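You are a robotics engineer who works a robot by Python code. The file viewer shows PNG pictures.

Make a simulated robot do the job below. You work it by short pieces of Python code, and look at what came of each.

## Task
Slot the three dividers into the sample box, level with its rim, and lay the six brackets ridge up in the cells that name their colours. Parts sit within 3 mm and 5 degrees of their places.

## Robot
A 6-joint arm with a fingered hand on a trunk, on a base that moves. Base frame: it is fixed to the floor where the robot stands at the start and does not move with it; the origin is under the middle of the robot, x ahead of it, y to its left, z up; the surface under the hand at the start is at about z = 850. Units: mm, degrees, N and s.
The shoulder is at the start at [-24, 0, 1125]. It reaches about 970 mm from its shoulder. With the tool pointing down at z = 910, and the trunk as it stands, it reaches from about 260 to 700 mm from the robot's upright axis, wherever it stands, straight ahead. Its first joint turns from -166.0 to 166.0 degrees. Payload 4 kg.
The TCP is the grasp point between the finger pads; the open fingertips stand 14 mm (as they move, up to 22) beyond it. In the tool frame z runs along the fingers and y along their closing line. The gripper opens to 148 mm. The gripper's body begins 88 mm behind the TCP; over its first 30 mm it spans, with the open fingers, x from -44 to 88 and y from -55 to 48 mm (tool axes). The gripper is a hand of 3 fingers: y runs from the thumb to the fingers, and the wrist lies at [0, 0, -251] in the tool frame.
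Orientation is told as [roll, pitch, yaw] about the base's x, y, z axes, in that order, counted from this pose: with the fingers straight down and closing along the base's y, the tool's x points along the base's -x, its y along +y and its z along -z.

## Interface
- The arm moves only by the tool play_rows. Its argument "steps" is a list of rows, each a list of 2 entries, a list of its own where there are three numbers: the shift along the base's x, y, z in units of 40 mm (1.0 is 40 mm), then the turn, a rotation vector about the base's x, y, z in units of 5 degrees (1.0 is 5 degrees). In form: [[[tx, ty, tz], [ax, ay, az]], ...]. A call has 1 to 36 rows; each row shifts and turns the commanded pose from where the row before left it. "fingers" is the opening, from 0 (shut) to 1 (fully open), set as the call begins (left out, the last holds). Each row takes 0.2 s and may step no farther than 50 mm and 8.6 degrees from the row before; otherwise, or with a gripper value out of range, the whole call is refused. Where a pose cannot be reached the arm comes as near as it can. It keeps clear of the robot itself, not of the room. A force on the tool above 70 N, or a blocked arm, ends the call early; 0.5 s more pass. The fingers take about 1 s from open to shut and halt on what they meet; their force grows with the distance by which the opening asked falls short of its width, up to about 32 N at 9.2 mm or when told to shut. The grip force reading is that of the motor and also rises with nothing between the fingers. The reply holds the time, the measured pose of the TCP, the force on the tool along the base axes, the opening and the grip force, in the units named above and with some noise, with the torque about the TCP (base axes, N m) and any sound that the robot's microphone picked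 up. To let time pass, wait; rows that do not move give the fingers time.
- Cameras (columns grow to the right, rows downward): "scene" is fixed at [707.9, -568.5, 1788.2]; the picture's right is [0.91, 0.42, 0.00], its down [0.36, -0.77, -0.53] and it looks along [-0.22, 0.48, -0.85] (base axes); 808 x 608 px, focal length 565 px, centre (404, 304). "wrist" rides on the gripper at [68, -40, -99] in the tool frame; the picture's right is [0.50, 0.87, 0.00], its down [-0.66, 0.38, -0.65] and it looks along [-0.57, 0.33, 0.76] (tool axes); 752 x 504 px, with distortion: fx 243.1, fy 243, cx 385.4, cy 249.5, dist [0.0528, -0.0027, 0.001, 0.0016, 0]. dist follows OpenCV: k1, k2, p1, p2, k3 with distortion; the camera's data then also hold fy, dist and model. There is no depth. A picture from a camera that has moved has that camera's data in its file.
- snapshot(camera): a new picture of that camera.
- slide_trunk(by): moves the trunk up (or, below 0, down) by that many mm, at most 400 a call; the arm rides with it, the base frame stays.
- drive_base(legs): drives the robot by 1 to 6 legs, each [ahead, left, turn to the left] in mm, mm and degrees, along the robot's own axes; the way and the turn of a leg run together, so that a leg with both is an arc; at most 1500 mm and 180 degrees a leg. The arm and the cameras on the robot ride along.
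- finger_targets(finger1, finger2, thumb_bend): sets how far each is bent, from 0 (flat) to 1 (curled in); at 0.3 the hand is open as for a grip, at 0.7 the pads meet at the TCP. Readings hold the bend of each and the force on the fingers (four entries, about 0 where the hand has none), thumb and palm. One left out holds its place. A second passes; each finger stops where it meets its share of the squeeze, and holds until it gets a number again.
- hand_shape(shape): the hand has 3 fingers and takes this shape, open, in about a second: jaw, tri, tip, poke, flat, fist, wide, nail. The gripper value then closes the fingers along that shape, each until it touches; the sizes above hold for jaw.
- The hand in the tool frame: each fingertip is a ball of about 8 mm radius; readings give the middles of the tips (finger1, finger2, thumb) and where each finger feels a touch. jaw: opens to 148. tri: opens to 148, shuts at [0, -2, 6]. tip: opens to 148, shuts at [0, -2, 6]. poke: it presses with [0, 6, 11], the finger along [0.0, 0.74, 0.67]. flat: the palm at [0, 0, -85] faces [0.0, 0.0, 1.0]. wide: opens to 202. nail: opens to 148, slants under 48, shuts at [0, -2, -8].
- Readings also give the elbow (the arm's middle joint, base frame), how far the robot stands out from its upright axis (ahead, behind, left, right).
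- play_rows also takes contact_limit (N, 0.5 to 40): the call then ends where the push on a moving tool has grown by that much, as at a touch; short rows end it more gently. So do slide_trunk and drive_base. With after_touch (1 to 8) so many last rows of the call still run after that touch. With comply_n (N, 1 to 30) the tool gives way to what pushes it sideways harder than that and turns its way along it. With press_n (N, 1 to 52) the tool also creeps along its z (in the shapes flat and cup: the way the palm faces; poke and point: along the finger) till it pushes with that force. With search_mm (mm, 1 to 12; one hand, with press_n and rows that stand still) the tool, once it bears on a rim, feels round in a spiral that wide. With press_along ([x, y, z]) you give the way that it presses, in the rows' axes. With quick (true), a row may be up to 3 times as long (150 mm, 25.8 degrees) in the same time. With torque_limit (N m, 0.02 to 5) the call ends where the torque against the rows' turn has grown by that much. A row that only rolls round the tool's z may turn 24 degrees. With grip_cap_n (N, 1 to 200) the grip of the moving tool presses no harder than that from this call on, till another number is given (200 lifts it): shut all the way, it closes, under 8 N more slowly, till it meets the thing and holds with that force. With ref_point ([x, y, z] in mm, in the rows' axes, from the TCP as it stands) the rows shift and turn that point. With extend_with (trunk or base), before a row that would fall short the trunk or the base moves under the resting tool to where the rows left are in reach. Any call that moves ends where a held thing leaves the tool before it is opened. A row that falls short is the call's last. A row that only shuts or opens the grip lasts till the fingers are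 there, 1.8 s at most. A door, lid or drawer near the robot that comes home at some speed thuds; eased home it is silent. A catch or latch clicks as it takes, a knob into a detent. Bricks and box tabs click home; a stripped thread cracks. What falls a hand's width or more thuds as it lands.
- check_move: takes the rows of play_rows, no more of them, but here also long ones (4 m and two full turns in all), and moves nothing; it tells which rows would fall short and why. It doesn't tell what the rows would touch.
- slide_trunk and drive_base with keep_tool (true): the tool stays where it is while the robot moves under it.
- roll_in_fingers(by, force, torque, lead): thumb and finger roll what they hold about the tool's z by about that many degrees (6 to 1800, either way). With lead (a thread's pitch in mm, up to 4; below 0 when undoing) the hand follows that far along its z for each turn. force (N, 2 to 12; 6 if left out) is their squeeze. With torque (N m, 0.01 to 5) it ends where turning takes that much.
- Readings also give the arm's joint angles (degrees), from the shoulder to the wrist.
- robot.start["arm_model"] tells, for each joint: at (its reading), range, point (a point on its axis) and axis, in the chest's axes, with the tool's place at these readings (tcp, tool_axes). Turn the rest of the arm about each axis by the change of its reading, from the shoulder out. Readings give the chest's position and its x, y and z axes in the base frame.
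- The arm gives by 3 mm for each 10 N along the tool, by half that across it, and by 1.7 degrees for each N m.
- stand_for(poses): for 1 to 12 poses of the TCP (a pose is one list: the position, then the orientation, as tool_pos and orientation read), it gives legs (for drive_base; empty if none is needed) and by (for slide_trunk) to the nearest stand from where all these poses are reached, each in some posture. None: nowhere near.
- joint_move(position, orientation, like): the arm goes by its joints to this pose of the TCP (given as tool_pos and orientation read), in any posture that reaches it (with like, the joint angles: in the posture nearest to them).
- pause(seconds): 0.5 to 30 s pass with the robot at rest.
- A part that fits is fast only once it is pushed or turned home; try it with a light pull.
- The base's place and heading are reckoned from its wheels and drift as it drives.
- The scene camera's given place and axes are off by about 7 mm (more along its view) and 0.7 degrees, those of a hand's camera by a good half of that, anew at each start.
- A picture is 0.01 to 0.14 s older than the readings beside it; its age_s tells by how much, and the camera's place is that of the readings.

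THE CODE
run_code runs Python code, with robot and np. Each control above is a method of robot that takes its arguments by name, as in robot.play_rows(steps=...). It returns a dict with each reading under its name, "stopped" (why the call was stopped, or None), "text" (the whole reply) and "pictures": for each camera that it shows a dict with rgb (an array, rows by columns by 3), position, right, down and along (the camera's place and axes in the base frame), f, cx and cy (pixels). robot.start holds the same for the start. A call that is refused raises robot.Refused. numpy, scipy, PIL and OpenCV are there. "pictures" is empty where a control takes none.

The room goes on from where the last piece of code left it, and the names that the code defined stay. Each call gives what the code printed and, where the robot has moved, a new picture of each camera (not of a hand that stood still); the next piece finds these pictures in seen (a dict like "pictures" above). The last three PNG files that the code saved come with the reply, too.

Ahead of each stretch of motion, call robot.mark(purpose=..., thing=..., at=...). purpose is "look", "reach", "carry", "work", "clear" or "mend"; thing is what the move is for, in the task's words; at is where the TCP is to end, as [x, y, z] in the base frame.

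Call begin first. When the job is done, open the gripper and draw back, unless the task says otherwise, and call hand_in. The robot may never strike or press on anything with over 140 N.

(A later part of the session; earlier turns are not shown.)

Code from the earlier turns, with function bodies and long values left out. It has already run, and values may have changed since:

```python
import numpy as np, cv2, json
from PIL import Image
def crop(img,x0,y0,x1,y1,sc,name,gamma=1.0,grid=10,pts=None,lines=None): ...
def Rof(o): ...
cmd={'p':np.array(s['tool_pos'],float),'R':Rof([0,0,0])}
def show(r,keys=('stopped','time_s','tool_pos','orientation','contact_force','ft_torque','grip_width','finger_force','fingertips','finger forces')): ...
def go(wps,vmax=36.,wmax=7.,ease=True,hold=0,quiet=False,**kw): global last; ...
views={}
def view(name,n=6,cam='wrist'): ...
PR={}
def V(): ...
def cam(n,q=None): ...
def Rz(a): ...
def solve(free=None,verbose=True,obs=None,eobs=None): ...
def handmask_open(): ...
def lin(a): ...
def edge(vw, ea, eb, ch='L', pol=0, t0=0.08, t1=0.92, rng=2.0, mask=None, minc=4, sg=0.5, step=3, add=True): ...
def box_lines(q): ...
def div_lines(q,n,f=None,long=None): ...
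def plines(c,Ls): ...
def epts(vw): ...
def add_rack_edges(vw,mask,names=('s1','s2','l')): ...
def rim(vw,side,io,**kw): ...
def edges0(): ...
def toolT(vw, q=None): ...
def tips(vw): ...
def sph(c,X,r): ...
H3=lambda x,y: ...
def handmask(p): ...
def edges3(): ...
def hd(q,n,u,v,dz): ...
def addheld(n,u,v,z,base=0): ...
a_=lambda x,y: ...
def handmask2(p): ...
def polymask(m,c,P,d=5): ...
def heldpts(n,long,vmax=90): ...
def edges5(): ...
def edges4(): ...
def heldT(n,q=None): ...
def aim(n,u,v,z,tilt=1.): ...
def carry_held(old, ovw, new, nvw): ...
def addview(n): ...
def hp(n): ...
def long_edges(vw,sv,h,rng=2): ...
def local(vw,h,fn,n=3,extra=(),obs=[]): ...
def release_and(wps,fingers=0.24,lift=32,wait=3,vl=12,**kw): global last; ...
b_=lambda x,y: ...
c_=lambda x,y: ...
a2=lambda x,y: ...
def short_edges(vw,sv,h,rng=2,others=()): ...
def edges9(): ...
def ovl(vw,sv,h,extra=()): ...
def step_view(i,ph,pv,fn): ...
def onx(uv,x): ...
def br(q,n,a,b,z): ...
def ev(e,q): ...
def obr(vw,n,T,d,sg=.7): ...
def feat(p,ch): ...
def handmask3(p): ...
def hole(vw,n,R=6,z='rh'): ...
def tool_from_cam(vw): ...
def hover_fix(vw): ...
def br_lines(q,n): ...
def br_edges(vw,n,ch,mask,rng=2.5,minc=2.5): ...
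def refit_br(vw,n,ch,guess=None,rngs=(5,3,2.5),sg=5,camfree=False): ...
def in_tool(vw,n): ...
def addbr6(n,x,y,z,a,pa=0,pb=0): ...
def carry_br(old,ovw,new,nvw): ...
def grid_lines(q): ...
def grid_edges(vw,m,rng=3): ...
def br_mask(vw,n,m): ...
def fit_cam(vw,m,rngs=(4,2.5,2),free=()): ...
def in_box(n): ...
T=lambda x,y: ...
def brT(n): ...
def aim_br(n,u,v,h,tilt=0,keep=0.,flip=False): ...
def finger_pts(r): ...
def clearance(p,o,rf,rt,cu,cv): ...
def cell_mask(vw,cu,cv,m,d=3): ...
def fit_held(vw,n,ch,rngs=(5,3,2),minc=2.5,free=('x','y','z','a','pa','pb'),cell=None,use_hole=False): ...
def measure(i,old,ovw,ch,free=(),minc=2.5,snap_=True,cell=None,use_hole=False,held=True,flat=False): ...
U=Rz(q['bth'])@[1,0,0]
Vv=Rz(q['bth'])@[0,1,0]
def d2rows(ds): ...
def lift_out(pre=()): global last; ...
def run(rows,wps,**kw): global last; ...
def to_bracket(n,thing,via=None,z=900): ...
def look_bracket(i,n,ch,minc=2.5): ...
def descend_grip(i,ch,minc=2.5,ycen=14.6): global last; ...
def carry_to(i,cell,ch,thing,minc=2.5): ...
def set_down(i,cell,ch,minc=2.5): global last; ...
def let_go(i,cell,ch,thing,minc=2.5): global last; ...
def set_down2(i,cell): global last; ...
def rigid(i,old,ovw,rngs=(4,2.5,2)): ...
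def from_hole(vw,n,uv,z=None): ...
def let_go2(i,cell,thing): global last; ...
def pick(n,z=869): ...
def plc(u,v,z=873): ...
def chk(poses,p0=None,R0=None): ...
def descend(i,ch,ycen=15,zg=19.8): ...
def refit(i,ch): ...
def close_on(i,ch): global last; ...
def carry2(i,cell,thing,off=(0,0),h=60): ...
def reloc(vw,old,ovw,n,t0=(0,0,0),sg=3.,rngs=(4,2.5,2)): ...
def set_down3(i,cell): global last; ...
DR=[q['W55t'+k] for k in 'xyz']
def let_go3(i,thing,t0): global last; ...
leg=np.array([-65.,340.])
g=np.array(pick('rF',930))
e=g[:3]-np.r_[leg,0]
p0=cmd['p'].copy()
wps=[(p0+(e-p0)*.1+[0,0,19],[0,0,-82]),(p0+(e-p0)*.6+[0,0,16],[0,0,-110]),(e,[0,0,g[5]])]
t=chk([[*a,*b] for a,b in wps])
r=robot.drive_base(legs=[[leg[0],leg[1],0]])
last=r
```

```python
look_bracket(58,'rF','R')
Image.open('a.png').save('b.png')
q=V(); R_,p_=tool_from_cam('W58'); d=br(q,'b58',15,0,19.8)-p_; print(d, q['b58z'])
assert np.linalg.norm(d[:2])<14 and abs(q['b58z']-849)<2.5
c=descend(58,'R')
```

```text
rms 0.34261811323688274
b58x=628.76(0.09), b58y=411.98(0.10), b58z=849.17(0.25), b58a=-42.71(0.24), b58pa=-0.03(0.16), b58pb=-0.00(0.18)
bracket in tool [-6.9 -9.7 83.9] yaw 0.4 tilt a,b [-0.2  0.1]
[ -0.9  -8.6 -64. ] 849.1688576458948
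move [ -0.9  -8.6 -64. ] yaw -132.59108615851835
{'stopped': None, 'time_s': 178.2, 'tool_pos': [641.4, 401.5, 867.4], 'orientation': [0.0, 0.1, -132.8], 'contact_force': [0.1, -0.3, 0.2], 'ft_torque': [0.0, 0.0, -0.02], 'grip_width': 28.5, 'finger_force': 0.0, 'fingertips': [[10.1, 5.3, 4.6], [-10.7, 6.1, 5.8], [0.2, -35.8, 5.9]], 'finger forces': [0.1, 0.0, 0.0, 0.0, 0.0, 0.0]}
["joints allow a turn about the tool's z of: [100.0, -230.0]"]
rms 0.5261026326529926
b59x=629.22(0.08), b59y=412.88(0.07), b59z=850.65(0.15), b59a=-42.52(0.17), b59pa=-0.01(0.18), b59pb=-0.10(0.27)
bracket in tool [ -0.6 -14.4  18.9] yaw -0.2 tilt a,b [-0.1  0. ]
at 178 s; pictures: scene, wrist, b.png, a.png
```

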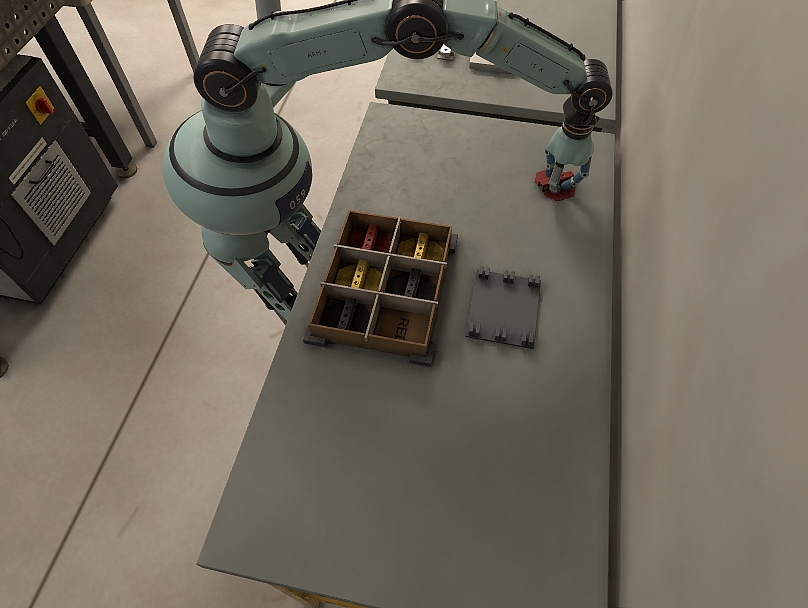

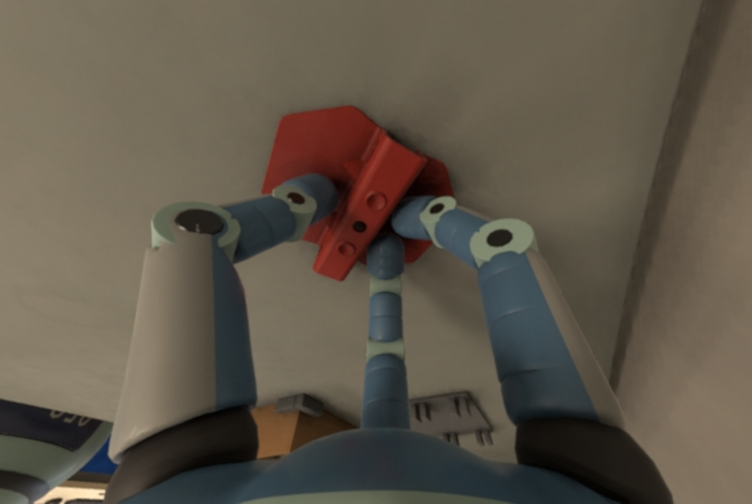

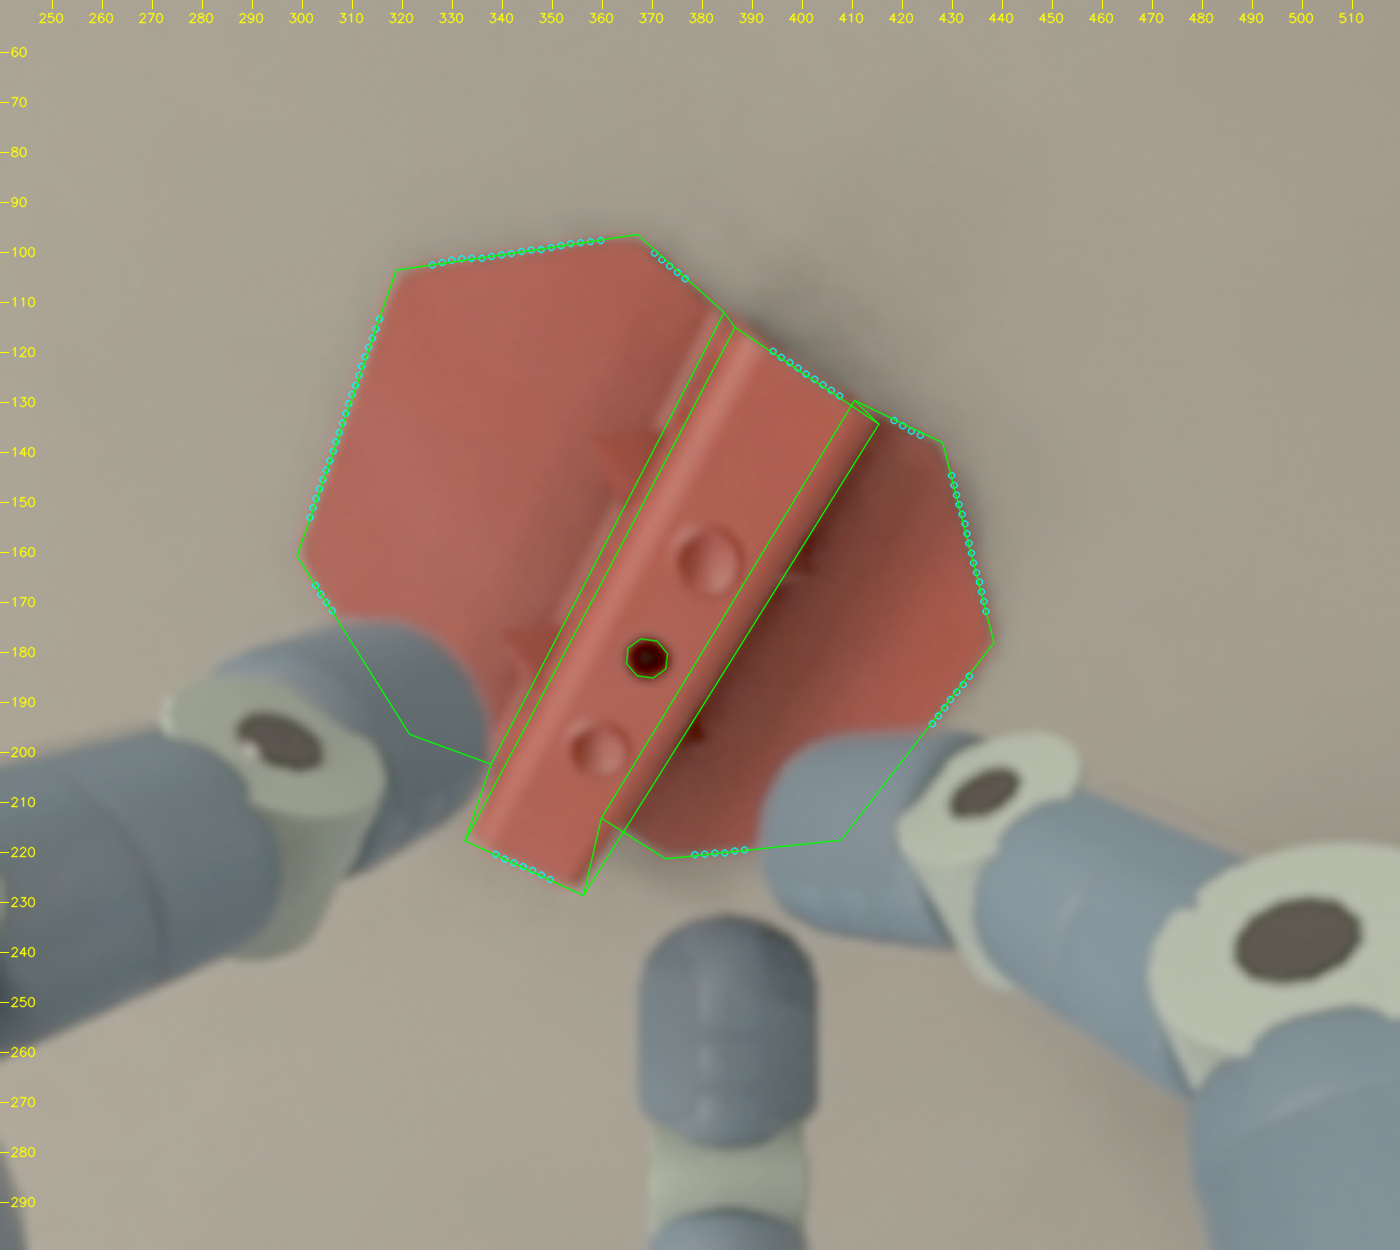

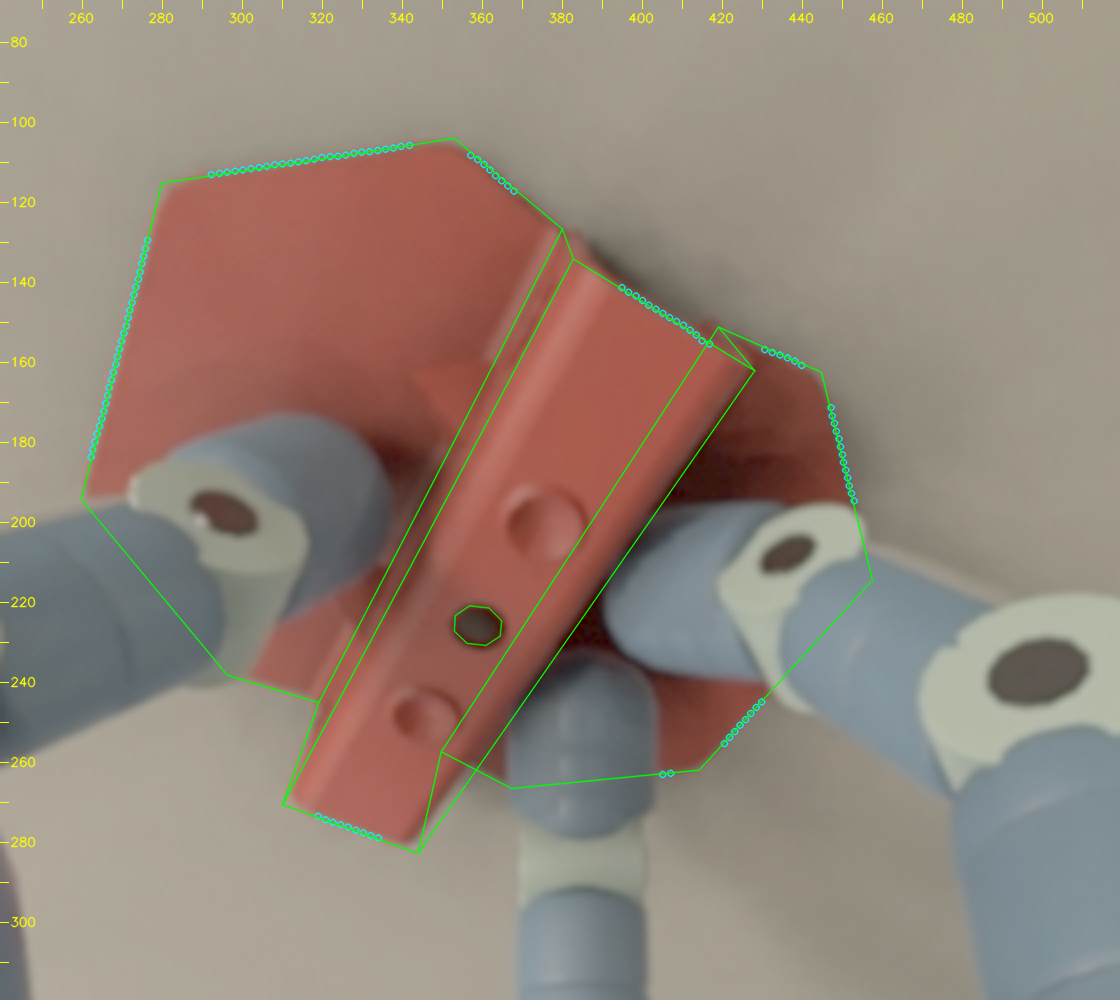

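```python
close_on(59,'R')
```

```text
{'stopped': None, 'time_s': 179.4, 'tool_pos': [641.3, 401.5, 867.5], 'orientation': [0.0, 0.1, -132.8], 'contact_force': [0.9, 0.1, 0.1], 'ft_torque': [0.01, 0.01, 0.02], 'grip_width': 17.5, 'finger_force': 8.9, 'fingertips': [[7.5, 4.9, 5.9], [-6.5, 5.4, 5.9], [0.4, -26.4, 7.5]], 'finger forces': [5.1, 5.9, 0.0, 0.0, 8.1, 0.0]}
['mean force: [-0.16, 0.11, 0.14]', 'touch: [[5.1, 0.2, 5.9], [-5.4, 1.0, 5.9], [-0.3, -20.6, 6.8]]']
[0.7, 0.7, 0.61]
rms 0.4454134663022371
b60x=632.12(0.08), b60y=410.16(0.08), b60z=850.63(0.17), b60a=-43.01(0.16), b60pa=-0.09(0.19), b60pb=-0.09(0.30)
bracket in tool [ -0.5 -10.4  19. ] yaw 0.2 tilt a,b [-0.1  0.1]
at 179 s; pictures: scene, wrist, a.png
```

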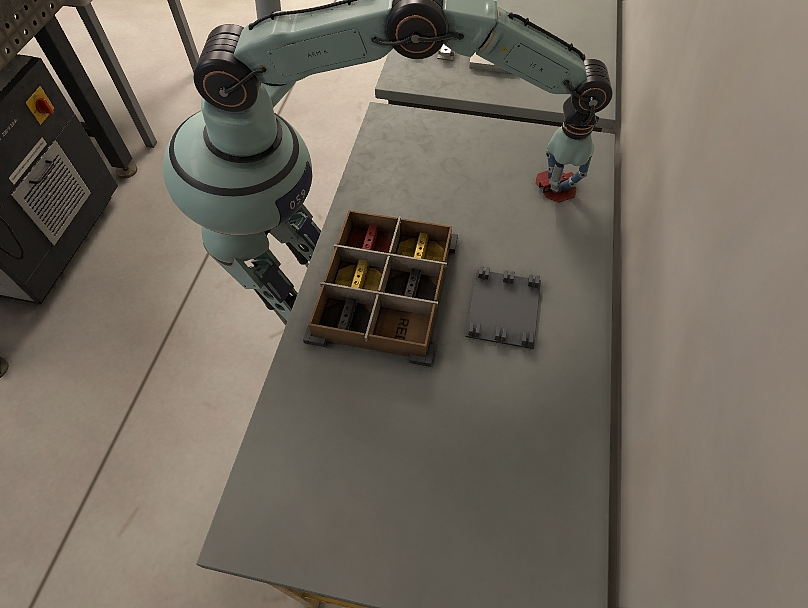

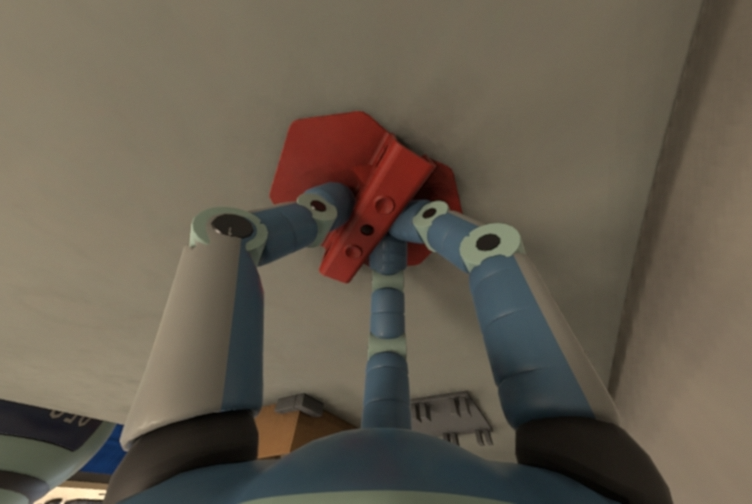

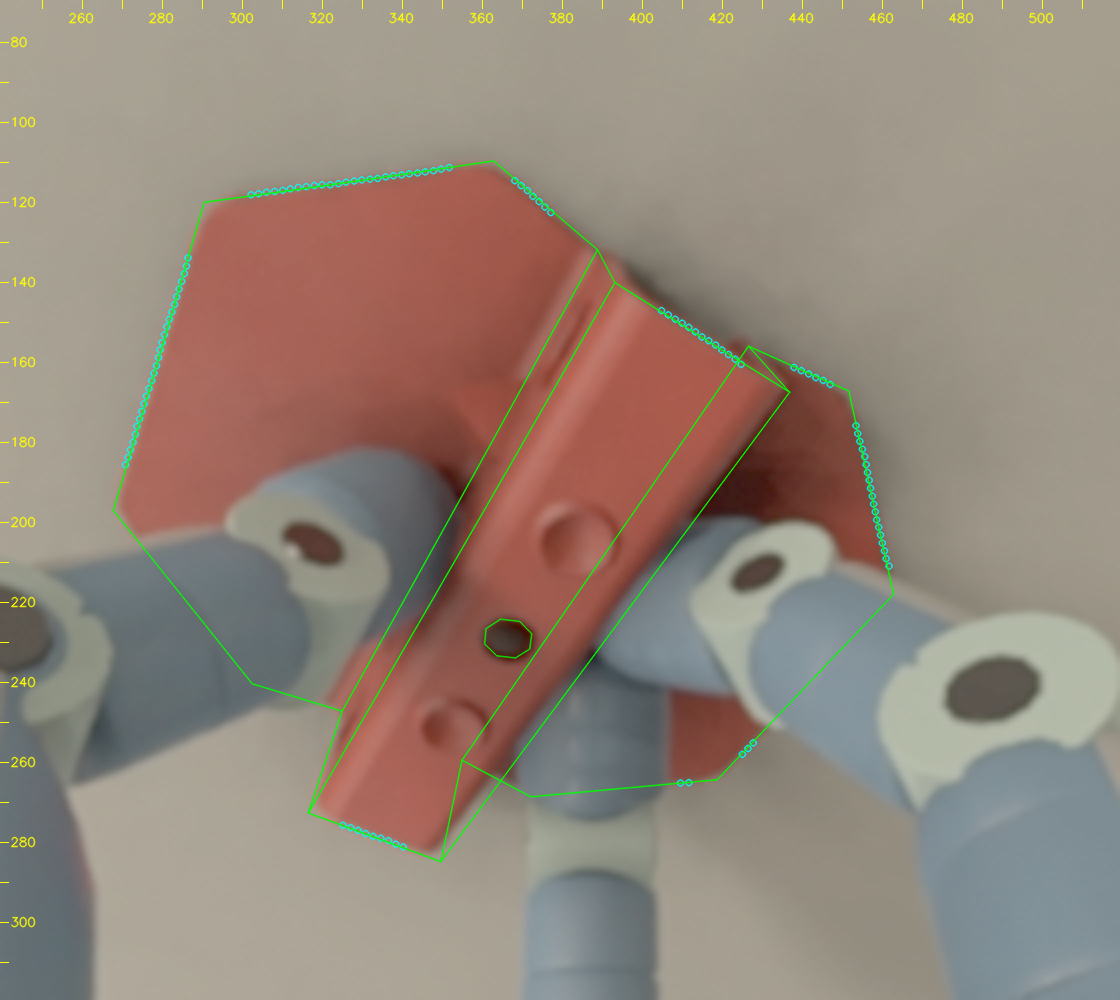

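```python
carry2(60,(54,-94),'red bracket',off=(0,-1))
view('W61'); view('S61',cam='scene'); addview('W61'); carry_br('b60','W60','b61','W61'); q=V()
crop(views['W61'],0,0,720,360,2,'a.png',.5,lines=plines(cam('W61'),br_lines(q,'b61')+grid_lines(q)))
```

```text
offset [0.4 1.2 0.6]
every row is in reach
fingertips at the last pose, as now bent (base frame): [[488.0, -75.0, 925.0], [491.0, -88.0, 925.0], [460.0, -89.0, 924.0]]
{'stopped': None, 'time_s': 184.3, 'tool_pos': [485.1, -83.3, 933.0], 'orientation': [0.1, 0.2, -76.7], 'contact_force': [0.6, 1.0, -0.3], 'ft_torque': [-0.02, 0.01, 0.0], 'grip_width': 17.0, 'finger_force': 10.5, 'fingertips': [[6.7, 4.7, 6.5], [-6.8, 4.3, 4.7], [-0.2, -26.8, 6.6]], 'finger forces': [5.9, 5.8, 0.0, 0.0, 9.2, 0.1]}
['touch: [[5.8, 0.0, 6.0], [-5.0, -0.2, 4.8], [0.0, -22.4, 7.5]]', "joints allow a turn about the tool's z of: [210.0, -120.0]"]
at 184 s; pictures: scene, wrist, a.png
```

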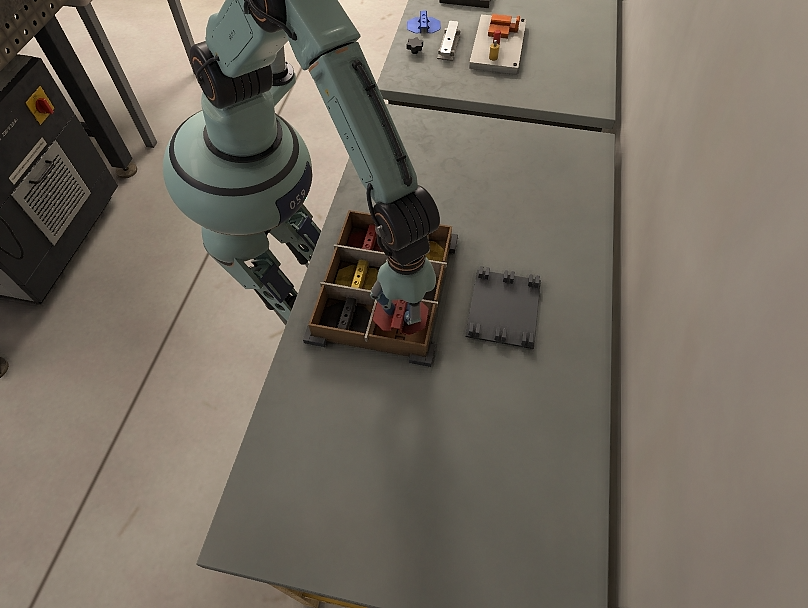

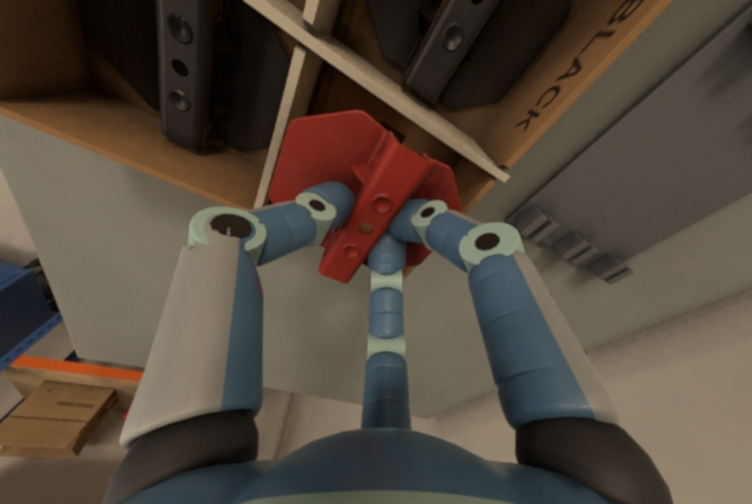

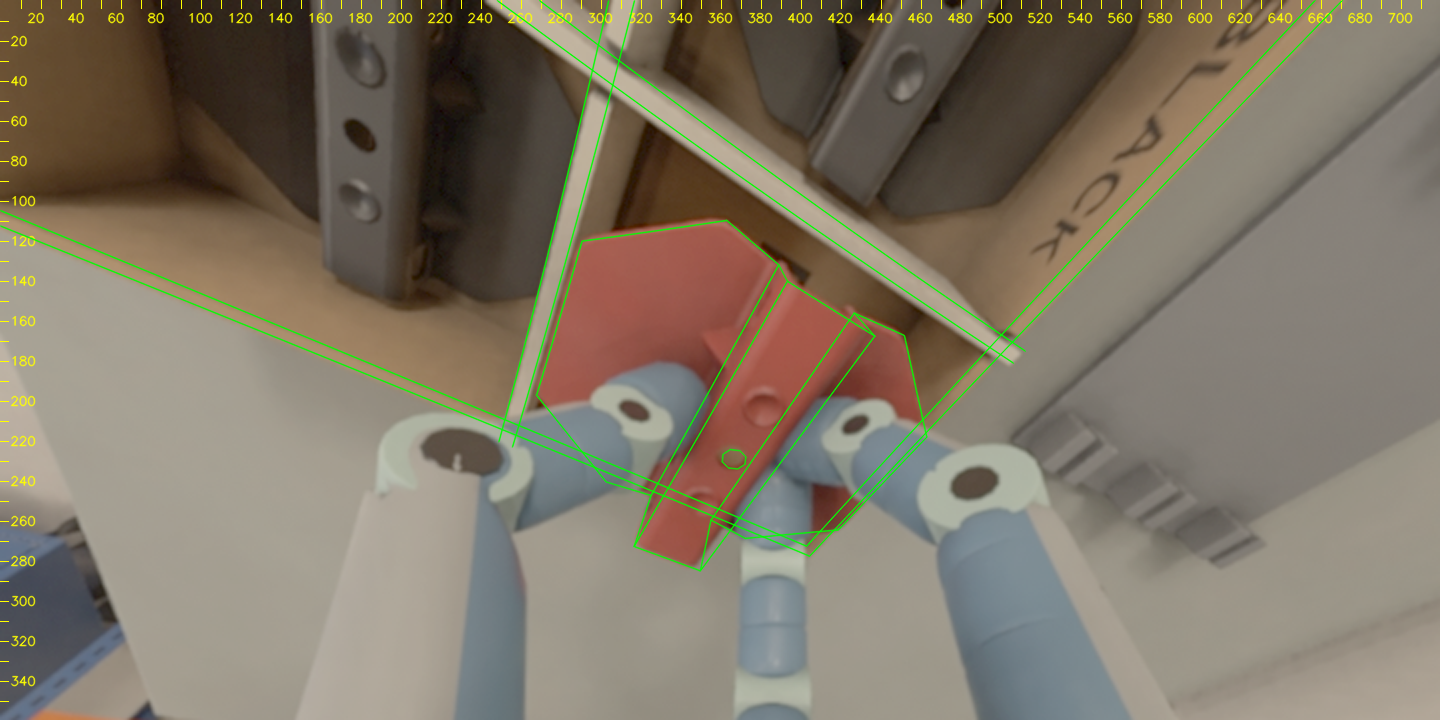

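```python
w=reloc('W61','b60','W60','b61',t0=1.0*Vv,sg=2,rngs=(5,3,2))
for k,sg in(('z',1.),('pa',1.),('pb',1.5)): PR['b61'+k][2]=sg
e=fit_held('W61','b61','R',rngs=(3,2)); in_tool('W61','b61'); in_box('b61'); q=V()
crop(views['W61'],220,40,540,340,4,'a.png',.5,lines=plines(cam('W61'),br_lines(q,'b61')+grid_lines(q)),pts=e)
```

```text
cam 366 [-0.58, 1.17, -0.07, -0.08, 0.05, 0.09] {}
bracket in tool [ -0.5 -10.4  19. ] yaw 0.2 tilt a,b [-0.1  0.1]
in box u,v,above floor [ 54.3 -94.4  58.8] yaw 0.16 tilt -0.0 -0.1
rms 0.2160367479096977
b61x=473.80(0.08), b61y=-83.99(0.09), b61z=912.73(0.18), b61a=13.35(0.16), b61pa=-0.12(0.19), b61pb=-0.99(0.36)
bracket in tool [ -0.2 -11.   18.6] yaw -0.0 tilt a,b [-1.   0.2]
in box u,v,above floor [ 53.6 -94.   59.1] yaw 0.42 tilt -0.1 -1.0
at 184 s; pictures: b.png, a.png
```

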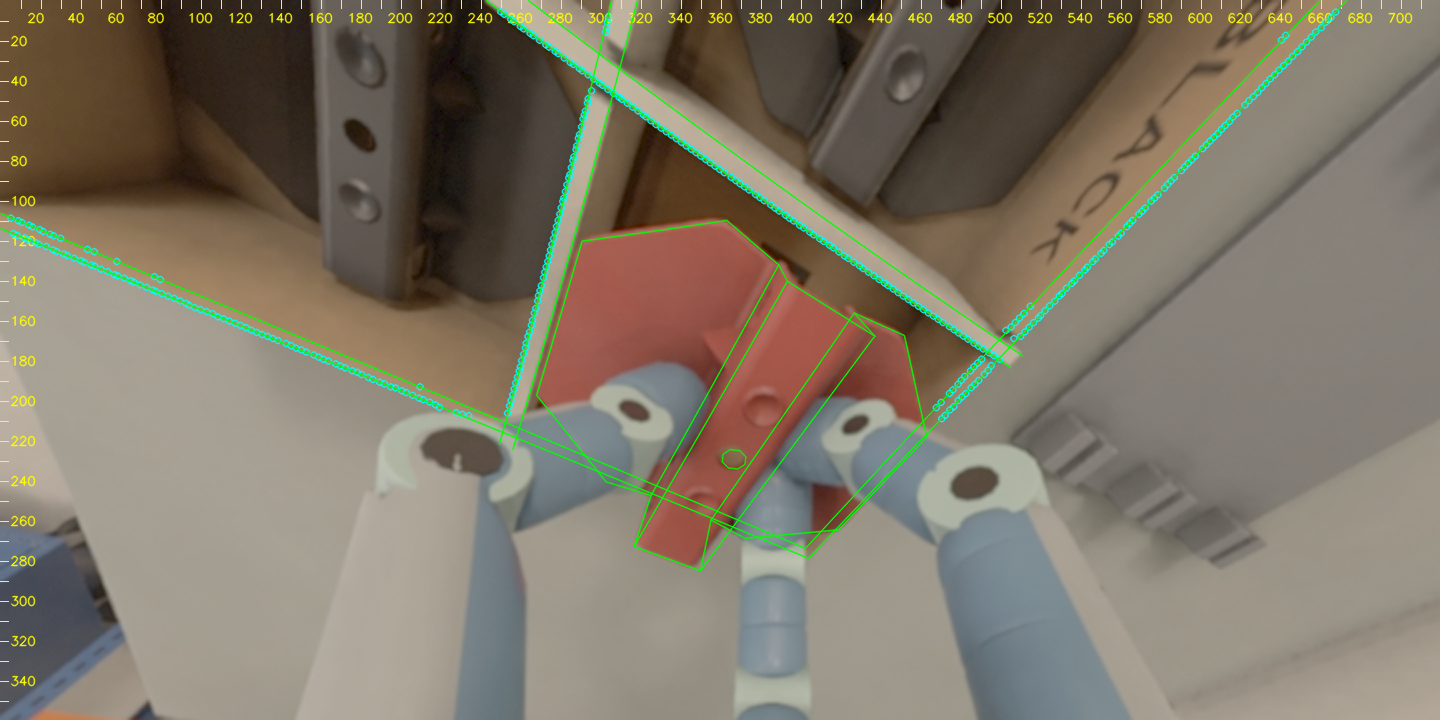

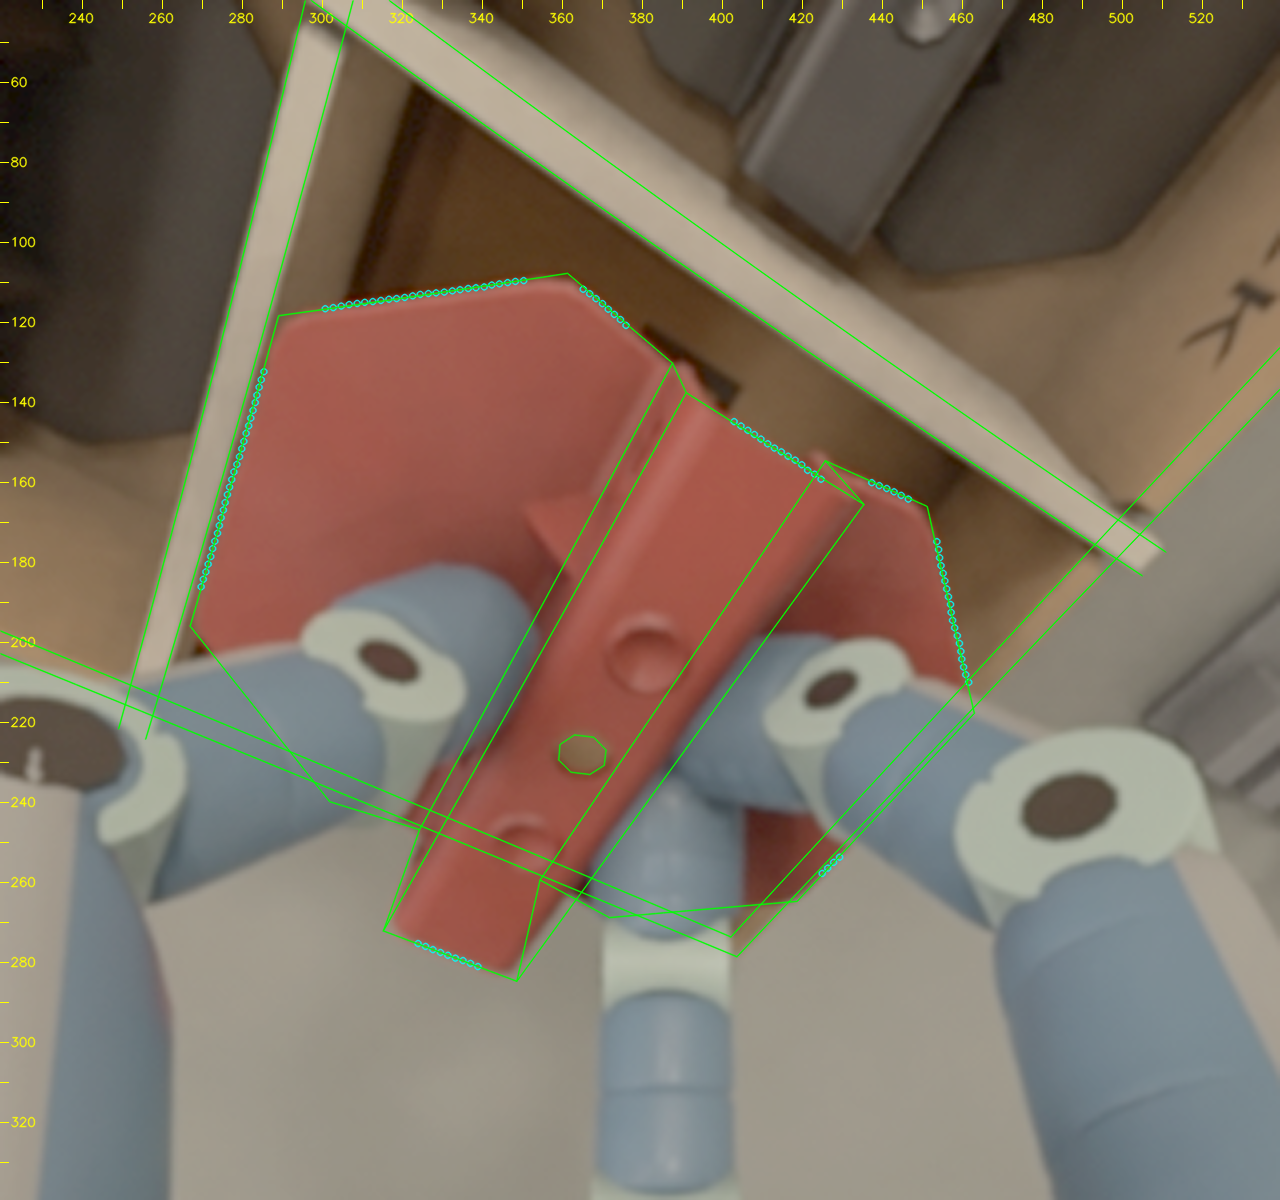

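```python
set_down3(61,(54.3,-94))
view('W62'); view('S62',cam='scene'); addview('W62'); q=V(); DR=[q['W61t'+k] for k in 'xyz']
w=reloc('W62','b61','W61','b62',t0=DR,sg=1.5,rngs=(7,3,2))
h=hole('W62','b62',R=8); print(h); w=from_hole('W62','b62',h)
```

```text
{'stopped': "stopped in row 18: the force on the tool changed by as much as was asked; the commanded pose now lies on the row's line, as far along as the tool got", 'time_s': 188.7, 'tool_pos': [484.2, -83.3, 872.7], 'orientation': [-0.1, 0.2, -77.3], 'contact_force': [1.1, 0.8, 0.5], 'ft_torque': [-0.02, 0.05, 0.0], 'grip_width': 17.0, 'finger_force': 10.2, 'fingertips': [[6.7, 4.7, 6.5], [-6.0, 4.3, 5.0], [-0.2, -26.8, 6.6]], 'finger forces': [6.1, 6.1, 0.0, 0.0, 9.3, 0.0]}
['touch: [[6.3, -0.4, 5.9], [-5.0, 0.3, 4.9], [-0.6, -22.0, 7.5]]', "joints allow a turn about the tool's z of: [210.0, -120.0]", "stopped in row 18: the force on the tool changed by as much as was asked; the commanded pose now lies on the row's line, as far along as the tool got"]
cam 339 [-0.0, 0.88, -0.64, -0.13, 0.12, 0.06] {}
bracket in tool [ -0.2 -11.   18.6] yaw -0.0 tilt a,b [-1.   0.2]
in box u,v,above floor [ 53.7 -93.5  -0.6] yaw -0.12 tilt -0.2 -1.0
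[365.4 228. ]
bracket in tool [  0.5 -11.4  18.1] yaw -0.0 tilt a,b [-0.  0.]
in box u,v,above floor [ 53.3 -92.8   0. ] yaw -0.12 tilt 0 0
at 189 s; pictures: scene, wrist, b.png, a.png
```

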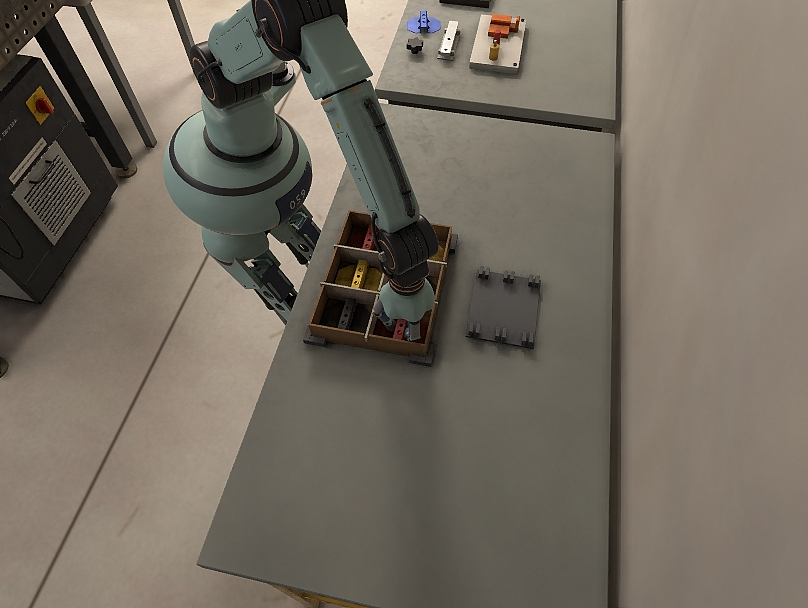

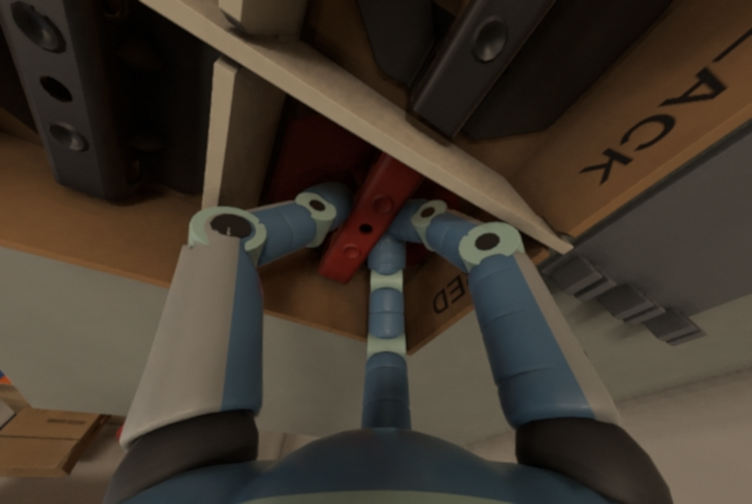

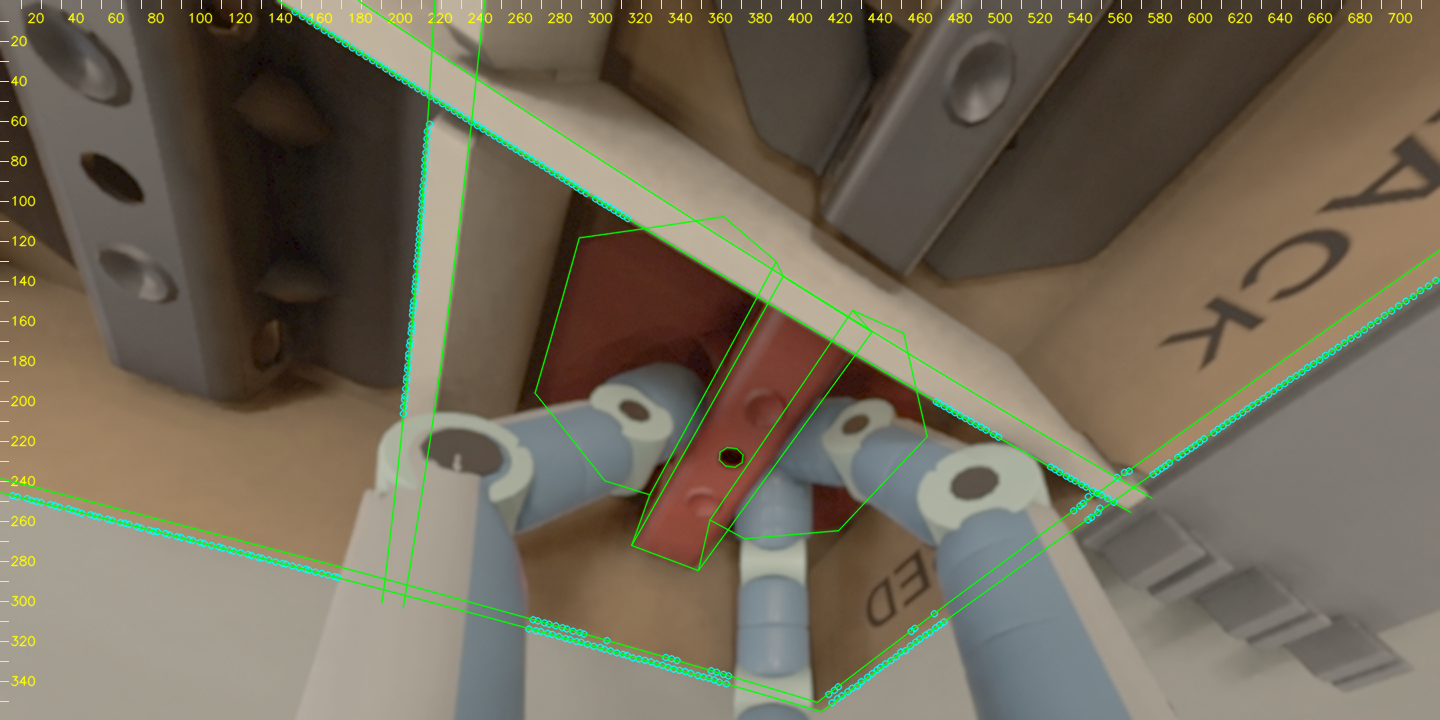

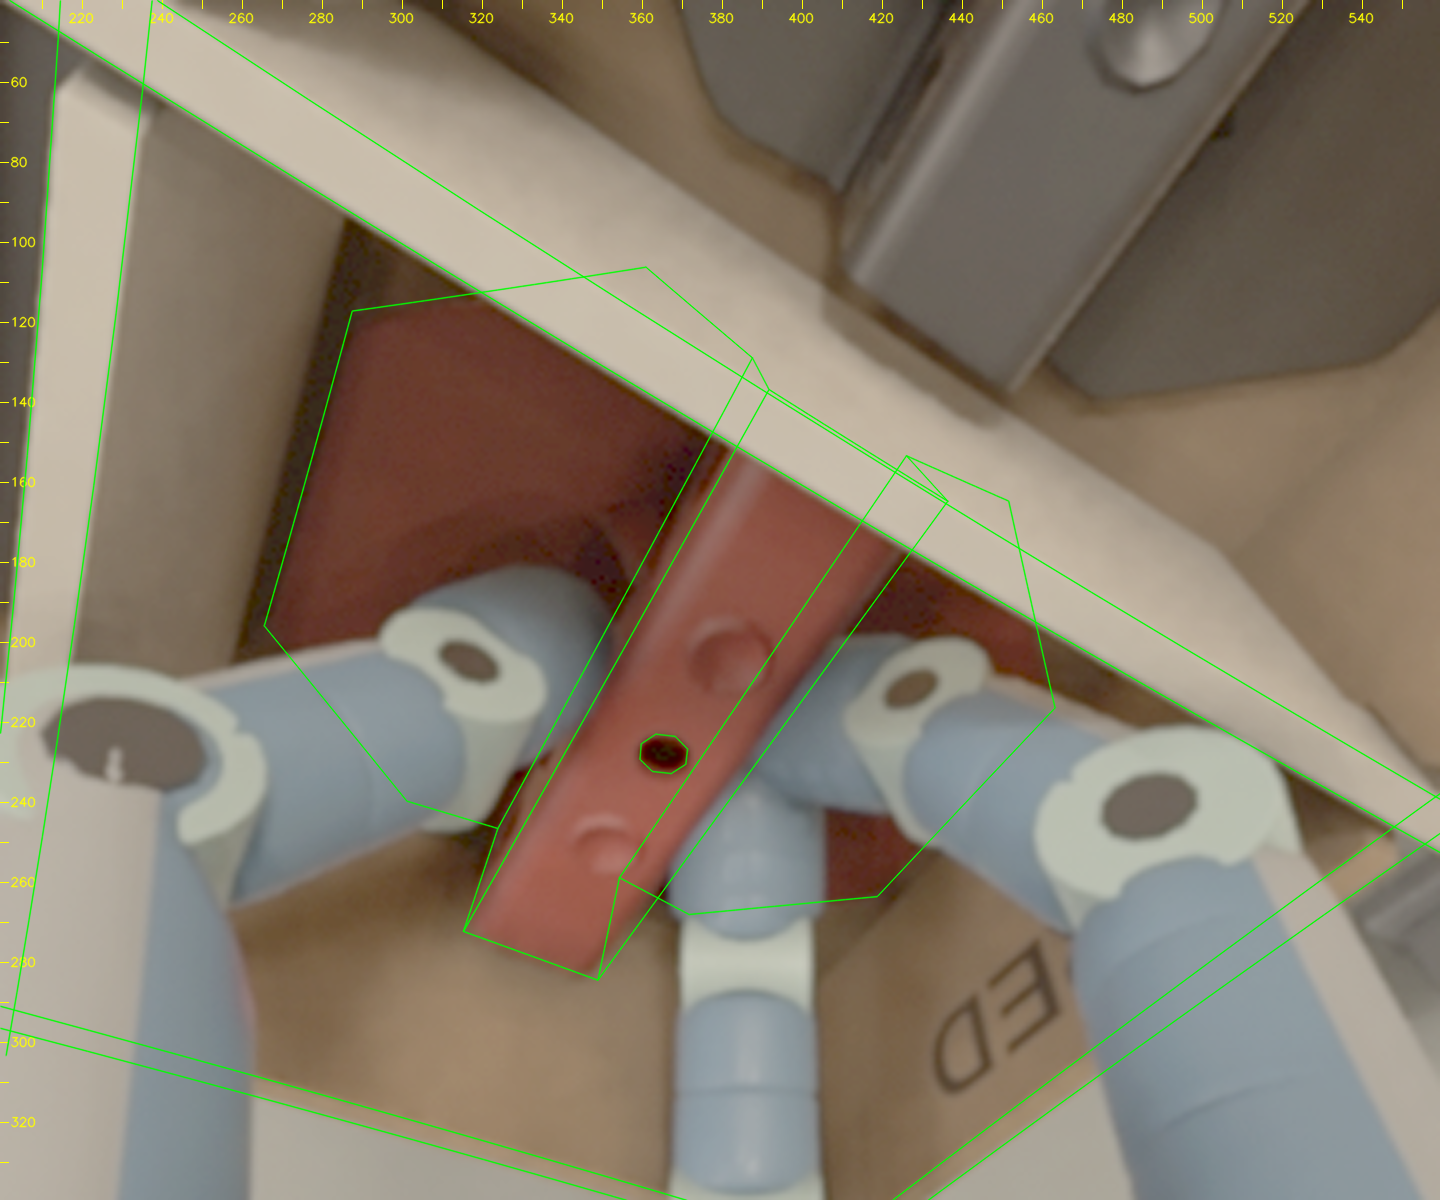

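```python
w=let_go3(62,'red bracket',(-.3,1,-.4))
```

```text
{'stopped': None, 'time_s': 189.7, 'tool_pos': [484.1, -83.3, 872.6], 'orientation': [0.0, 0.2, -77.3], 'contact_force': [0.9, 0.1, -0.2], 'ft_torque': [-0.04, 0.01, -0.01], 'grip_width': 29.4, 'finger_force': 0.1, 'fingertips': [[10.0, 6.0, 5.7], [-11.1, 6.0, 5.6], [-0.7, -36.3, 6.5]], 'finger forces': [0.1, 0.1, 0.0, 0.0, 0.1, 0.0]}
['mean force: [0.22, -0.18, 0.04]']
{'stopped': None, 'time_s': 191.2, 'tool_pos': [485.8, -83.7, 923.8], 'orientation': [0.0, 0.1, -77.3], 'contact_force': [-0.7, -0.7, 0.5], 'ft_torque': [-0.01, 0.0, -0.04], 'grip_width': 28.2, 'finger_force': 0.0, 'fingertips': [[10.0, 6.0, 5.7], [-10.2, 5.9, 6.1], [-0.1, -35.5, 5.5]], 'finger forces': [0.0, 0.0, 0.0, 0.1, 0.0, 0.1]}
["joints allow a turn about the tool's z of: [210.0, -130.0]"]
cam 352 [0.68, 2.33, -1.84, -0.1, 0.06, 0.1] {}
[368.4 178.2]
bracket in tool [  1.3 -13.5  69.2] yaw 0.1 tilt a,b [ 0.1 -0. ]
in box u,v,above floor [ 52.4 -93.1   0. ] yaw -0.12 tilt 0 0
at 191 s; pictures: scene, wrist, a.png
```

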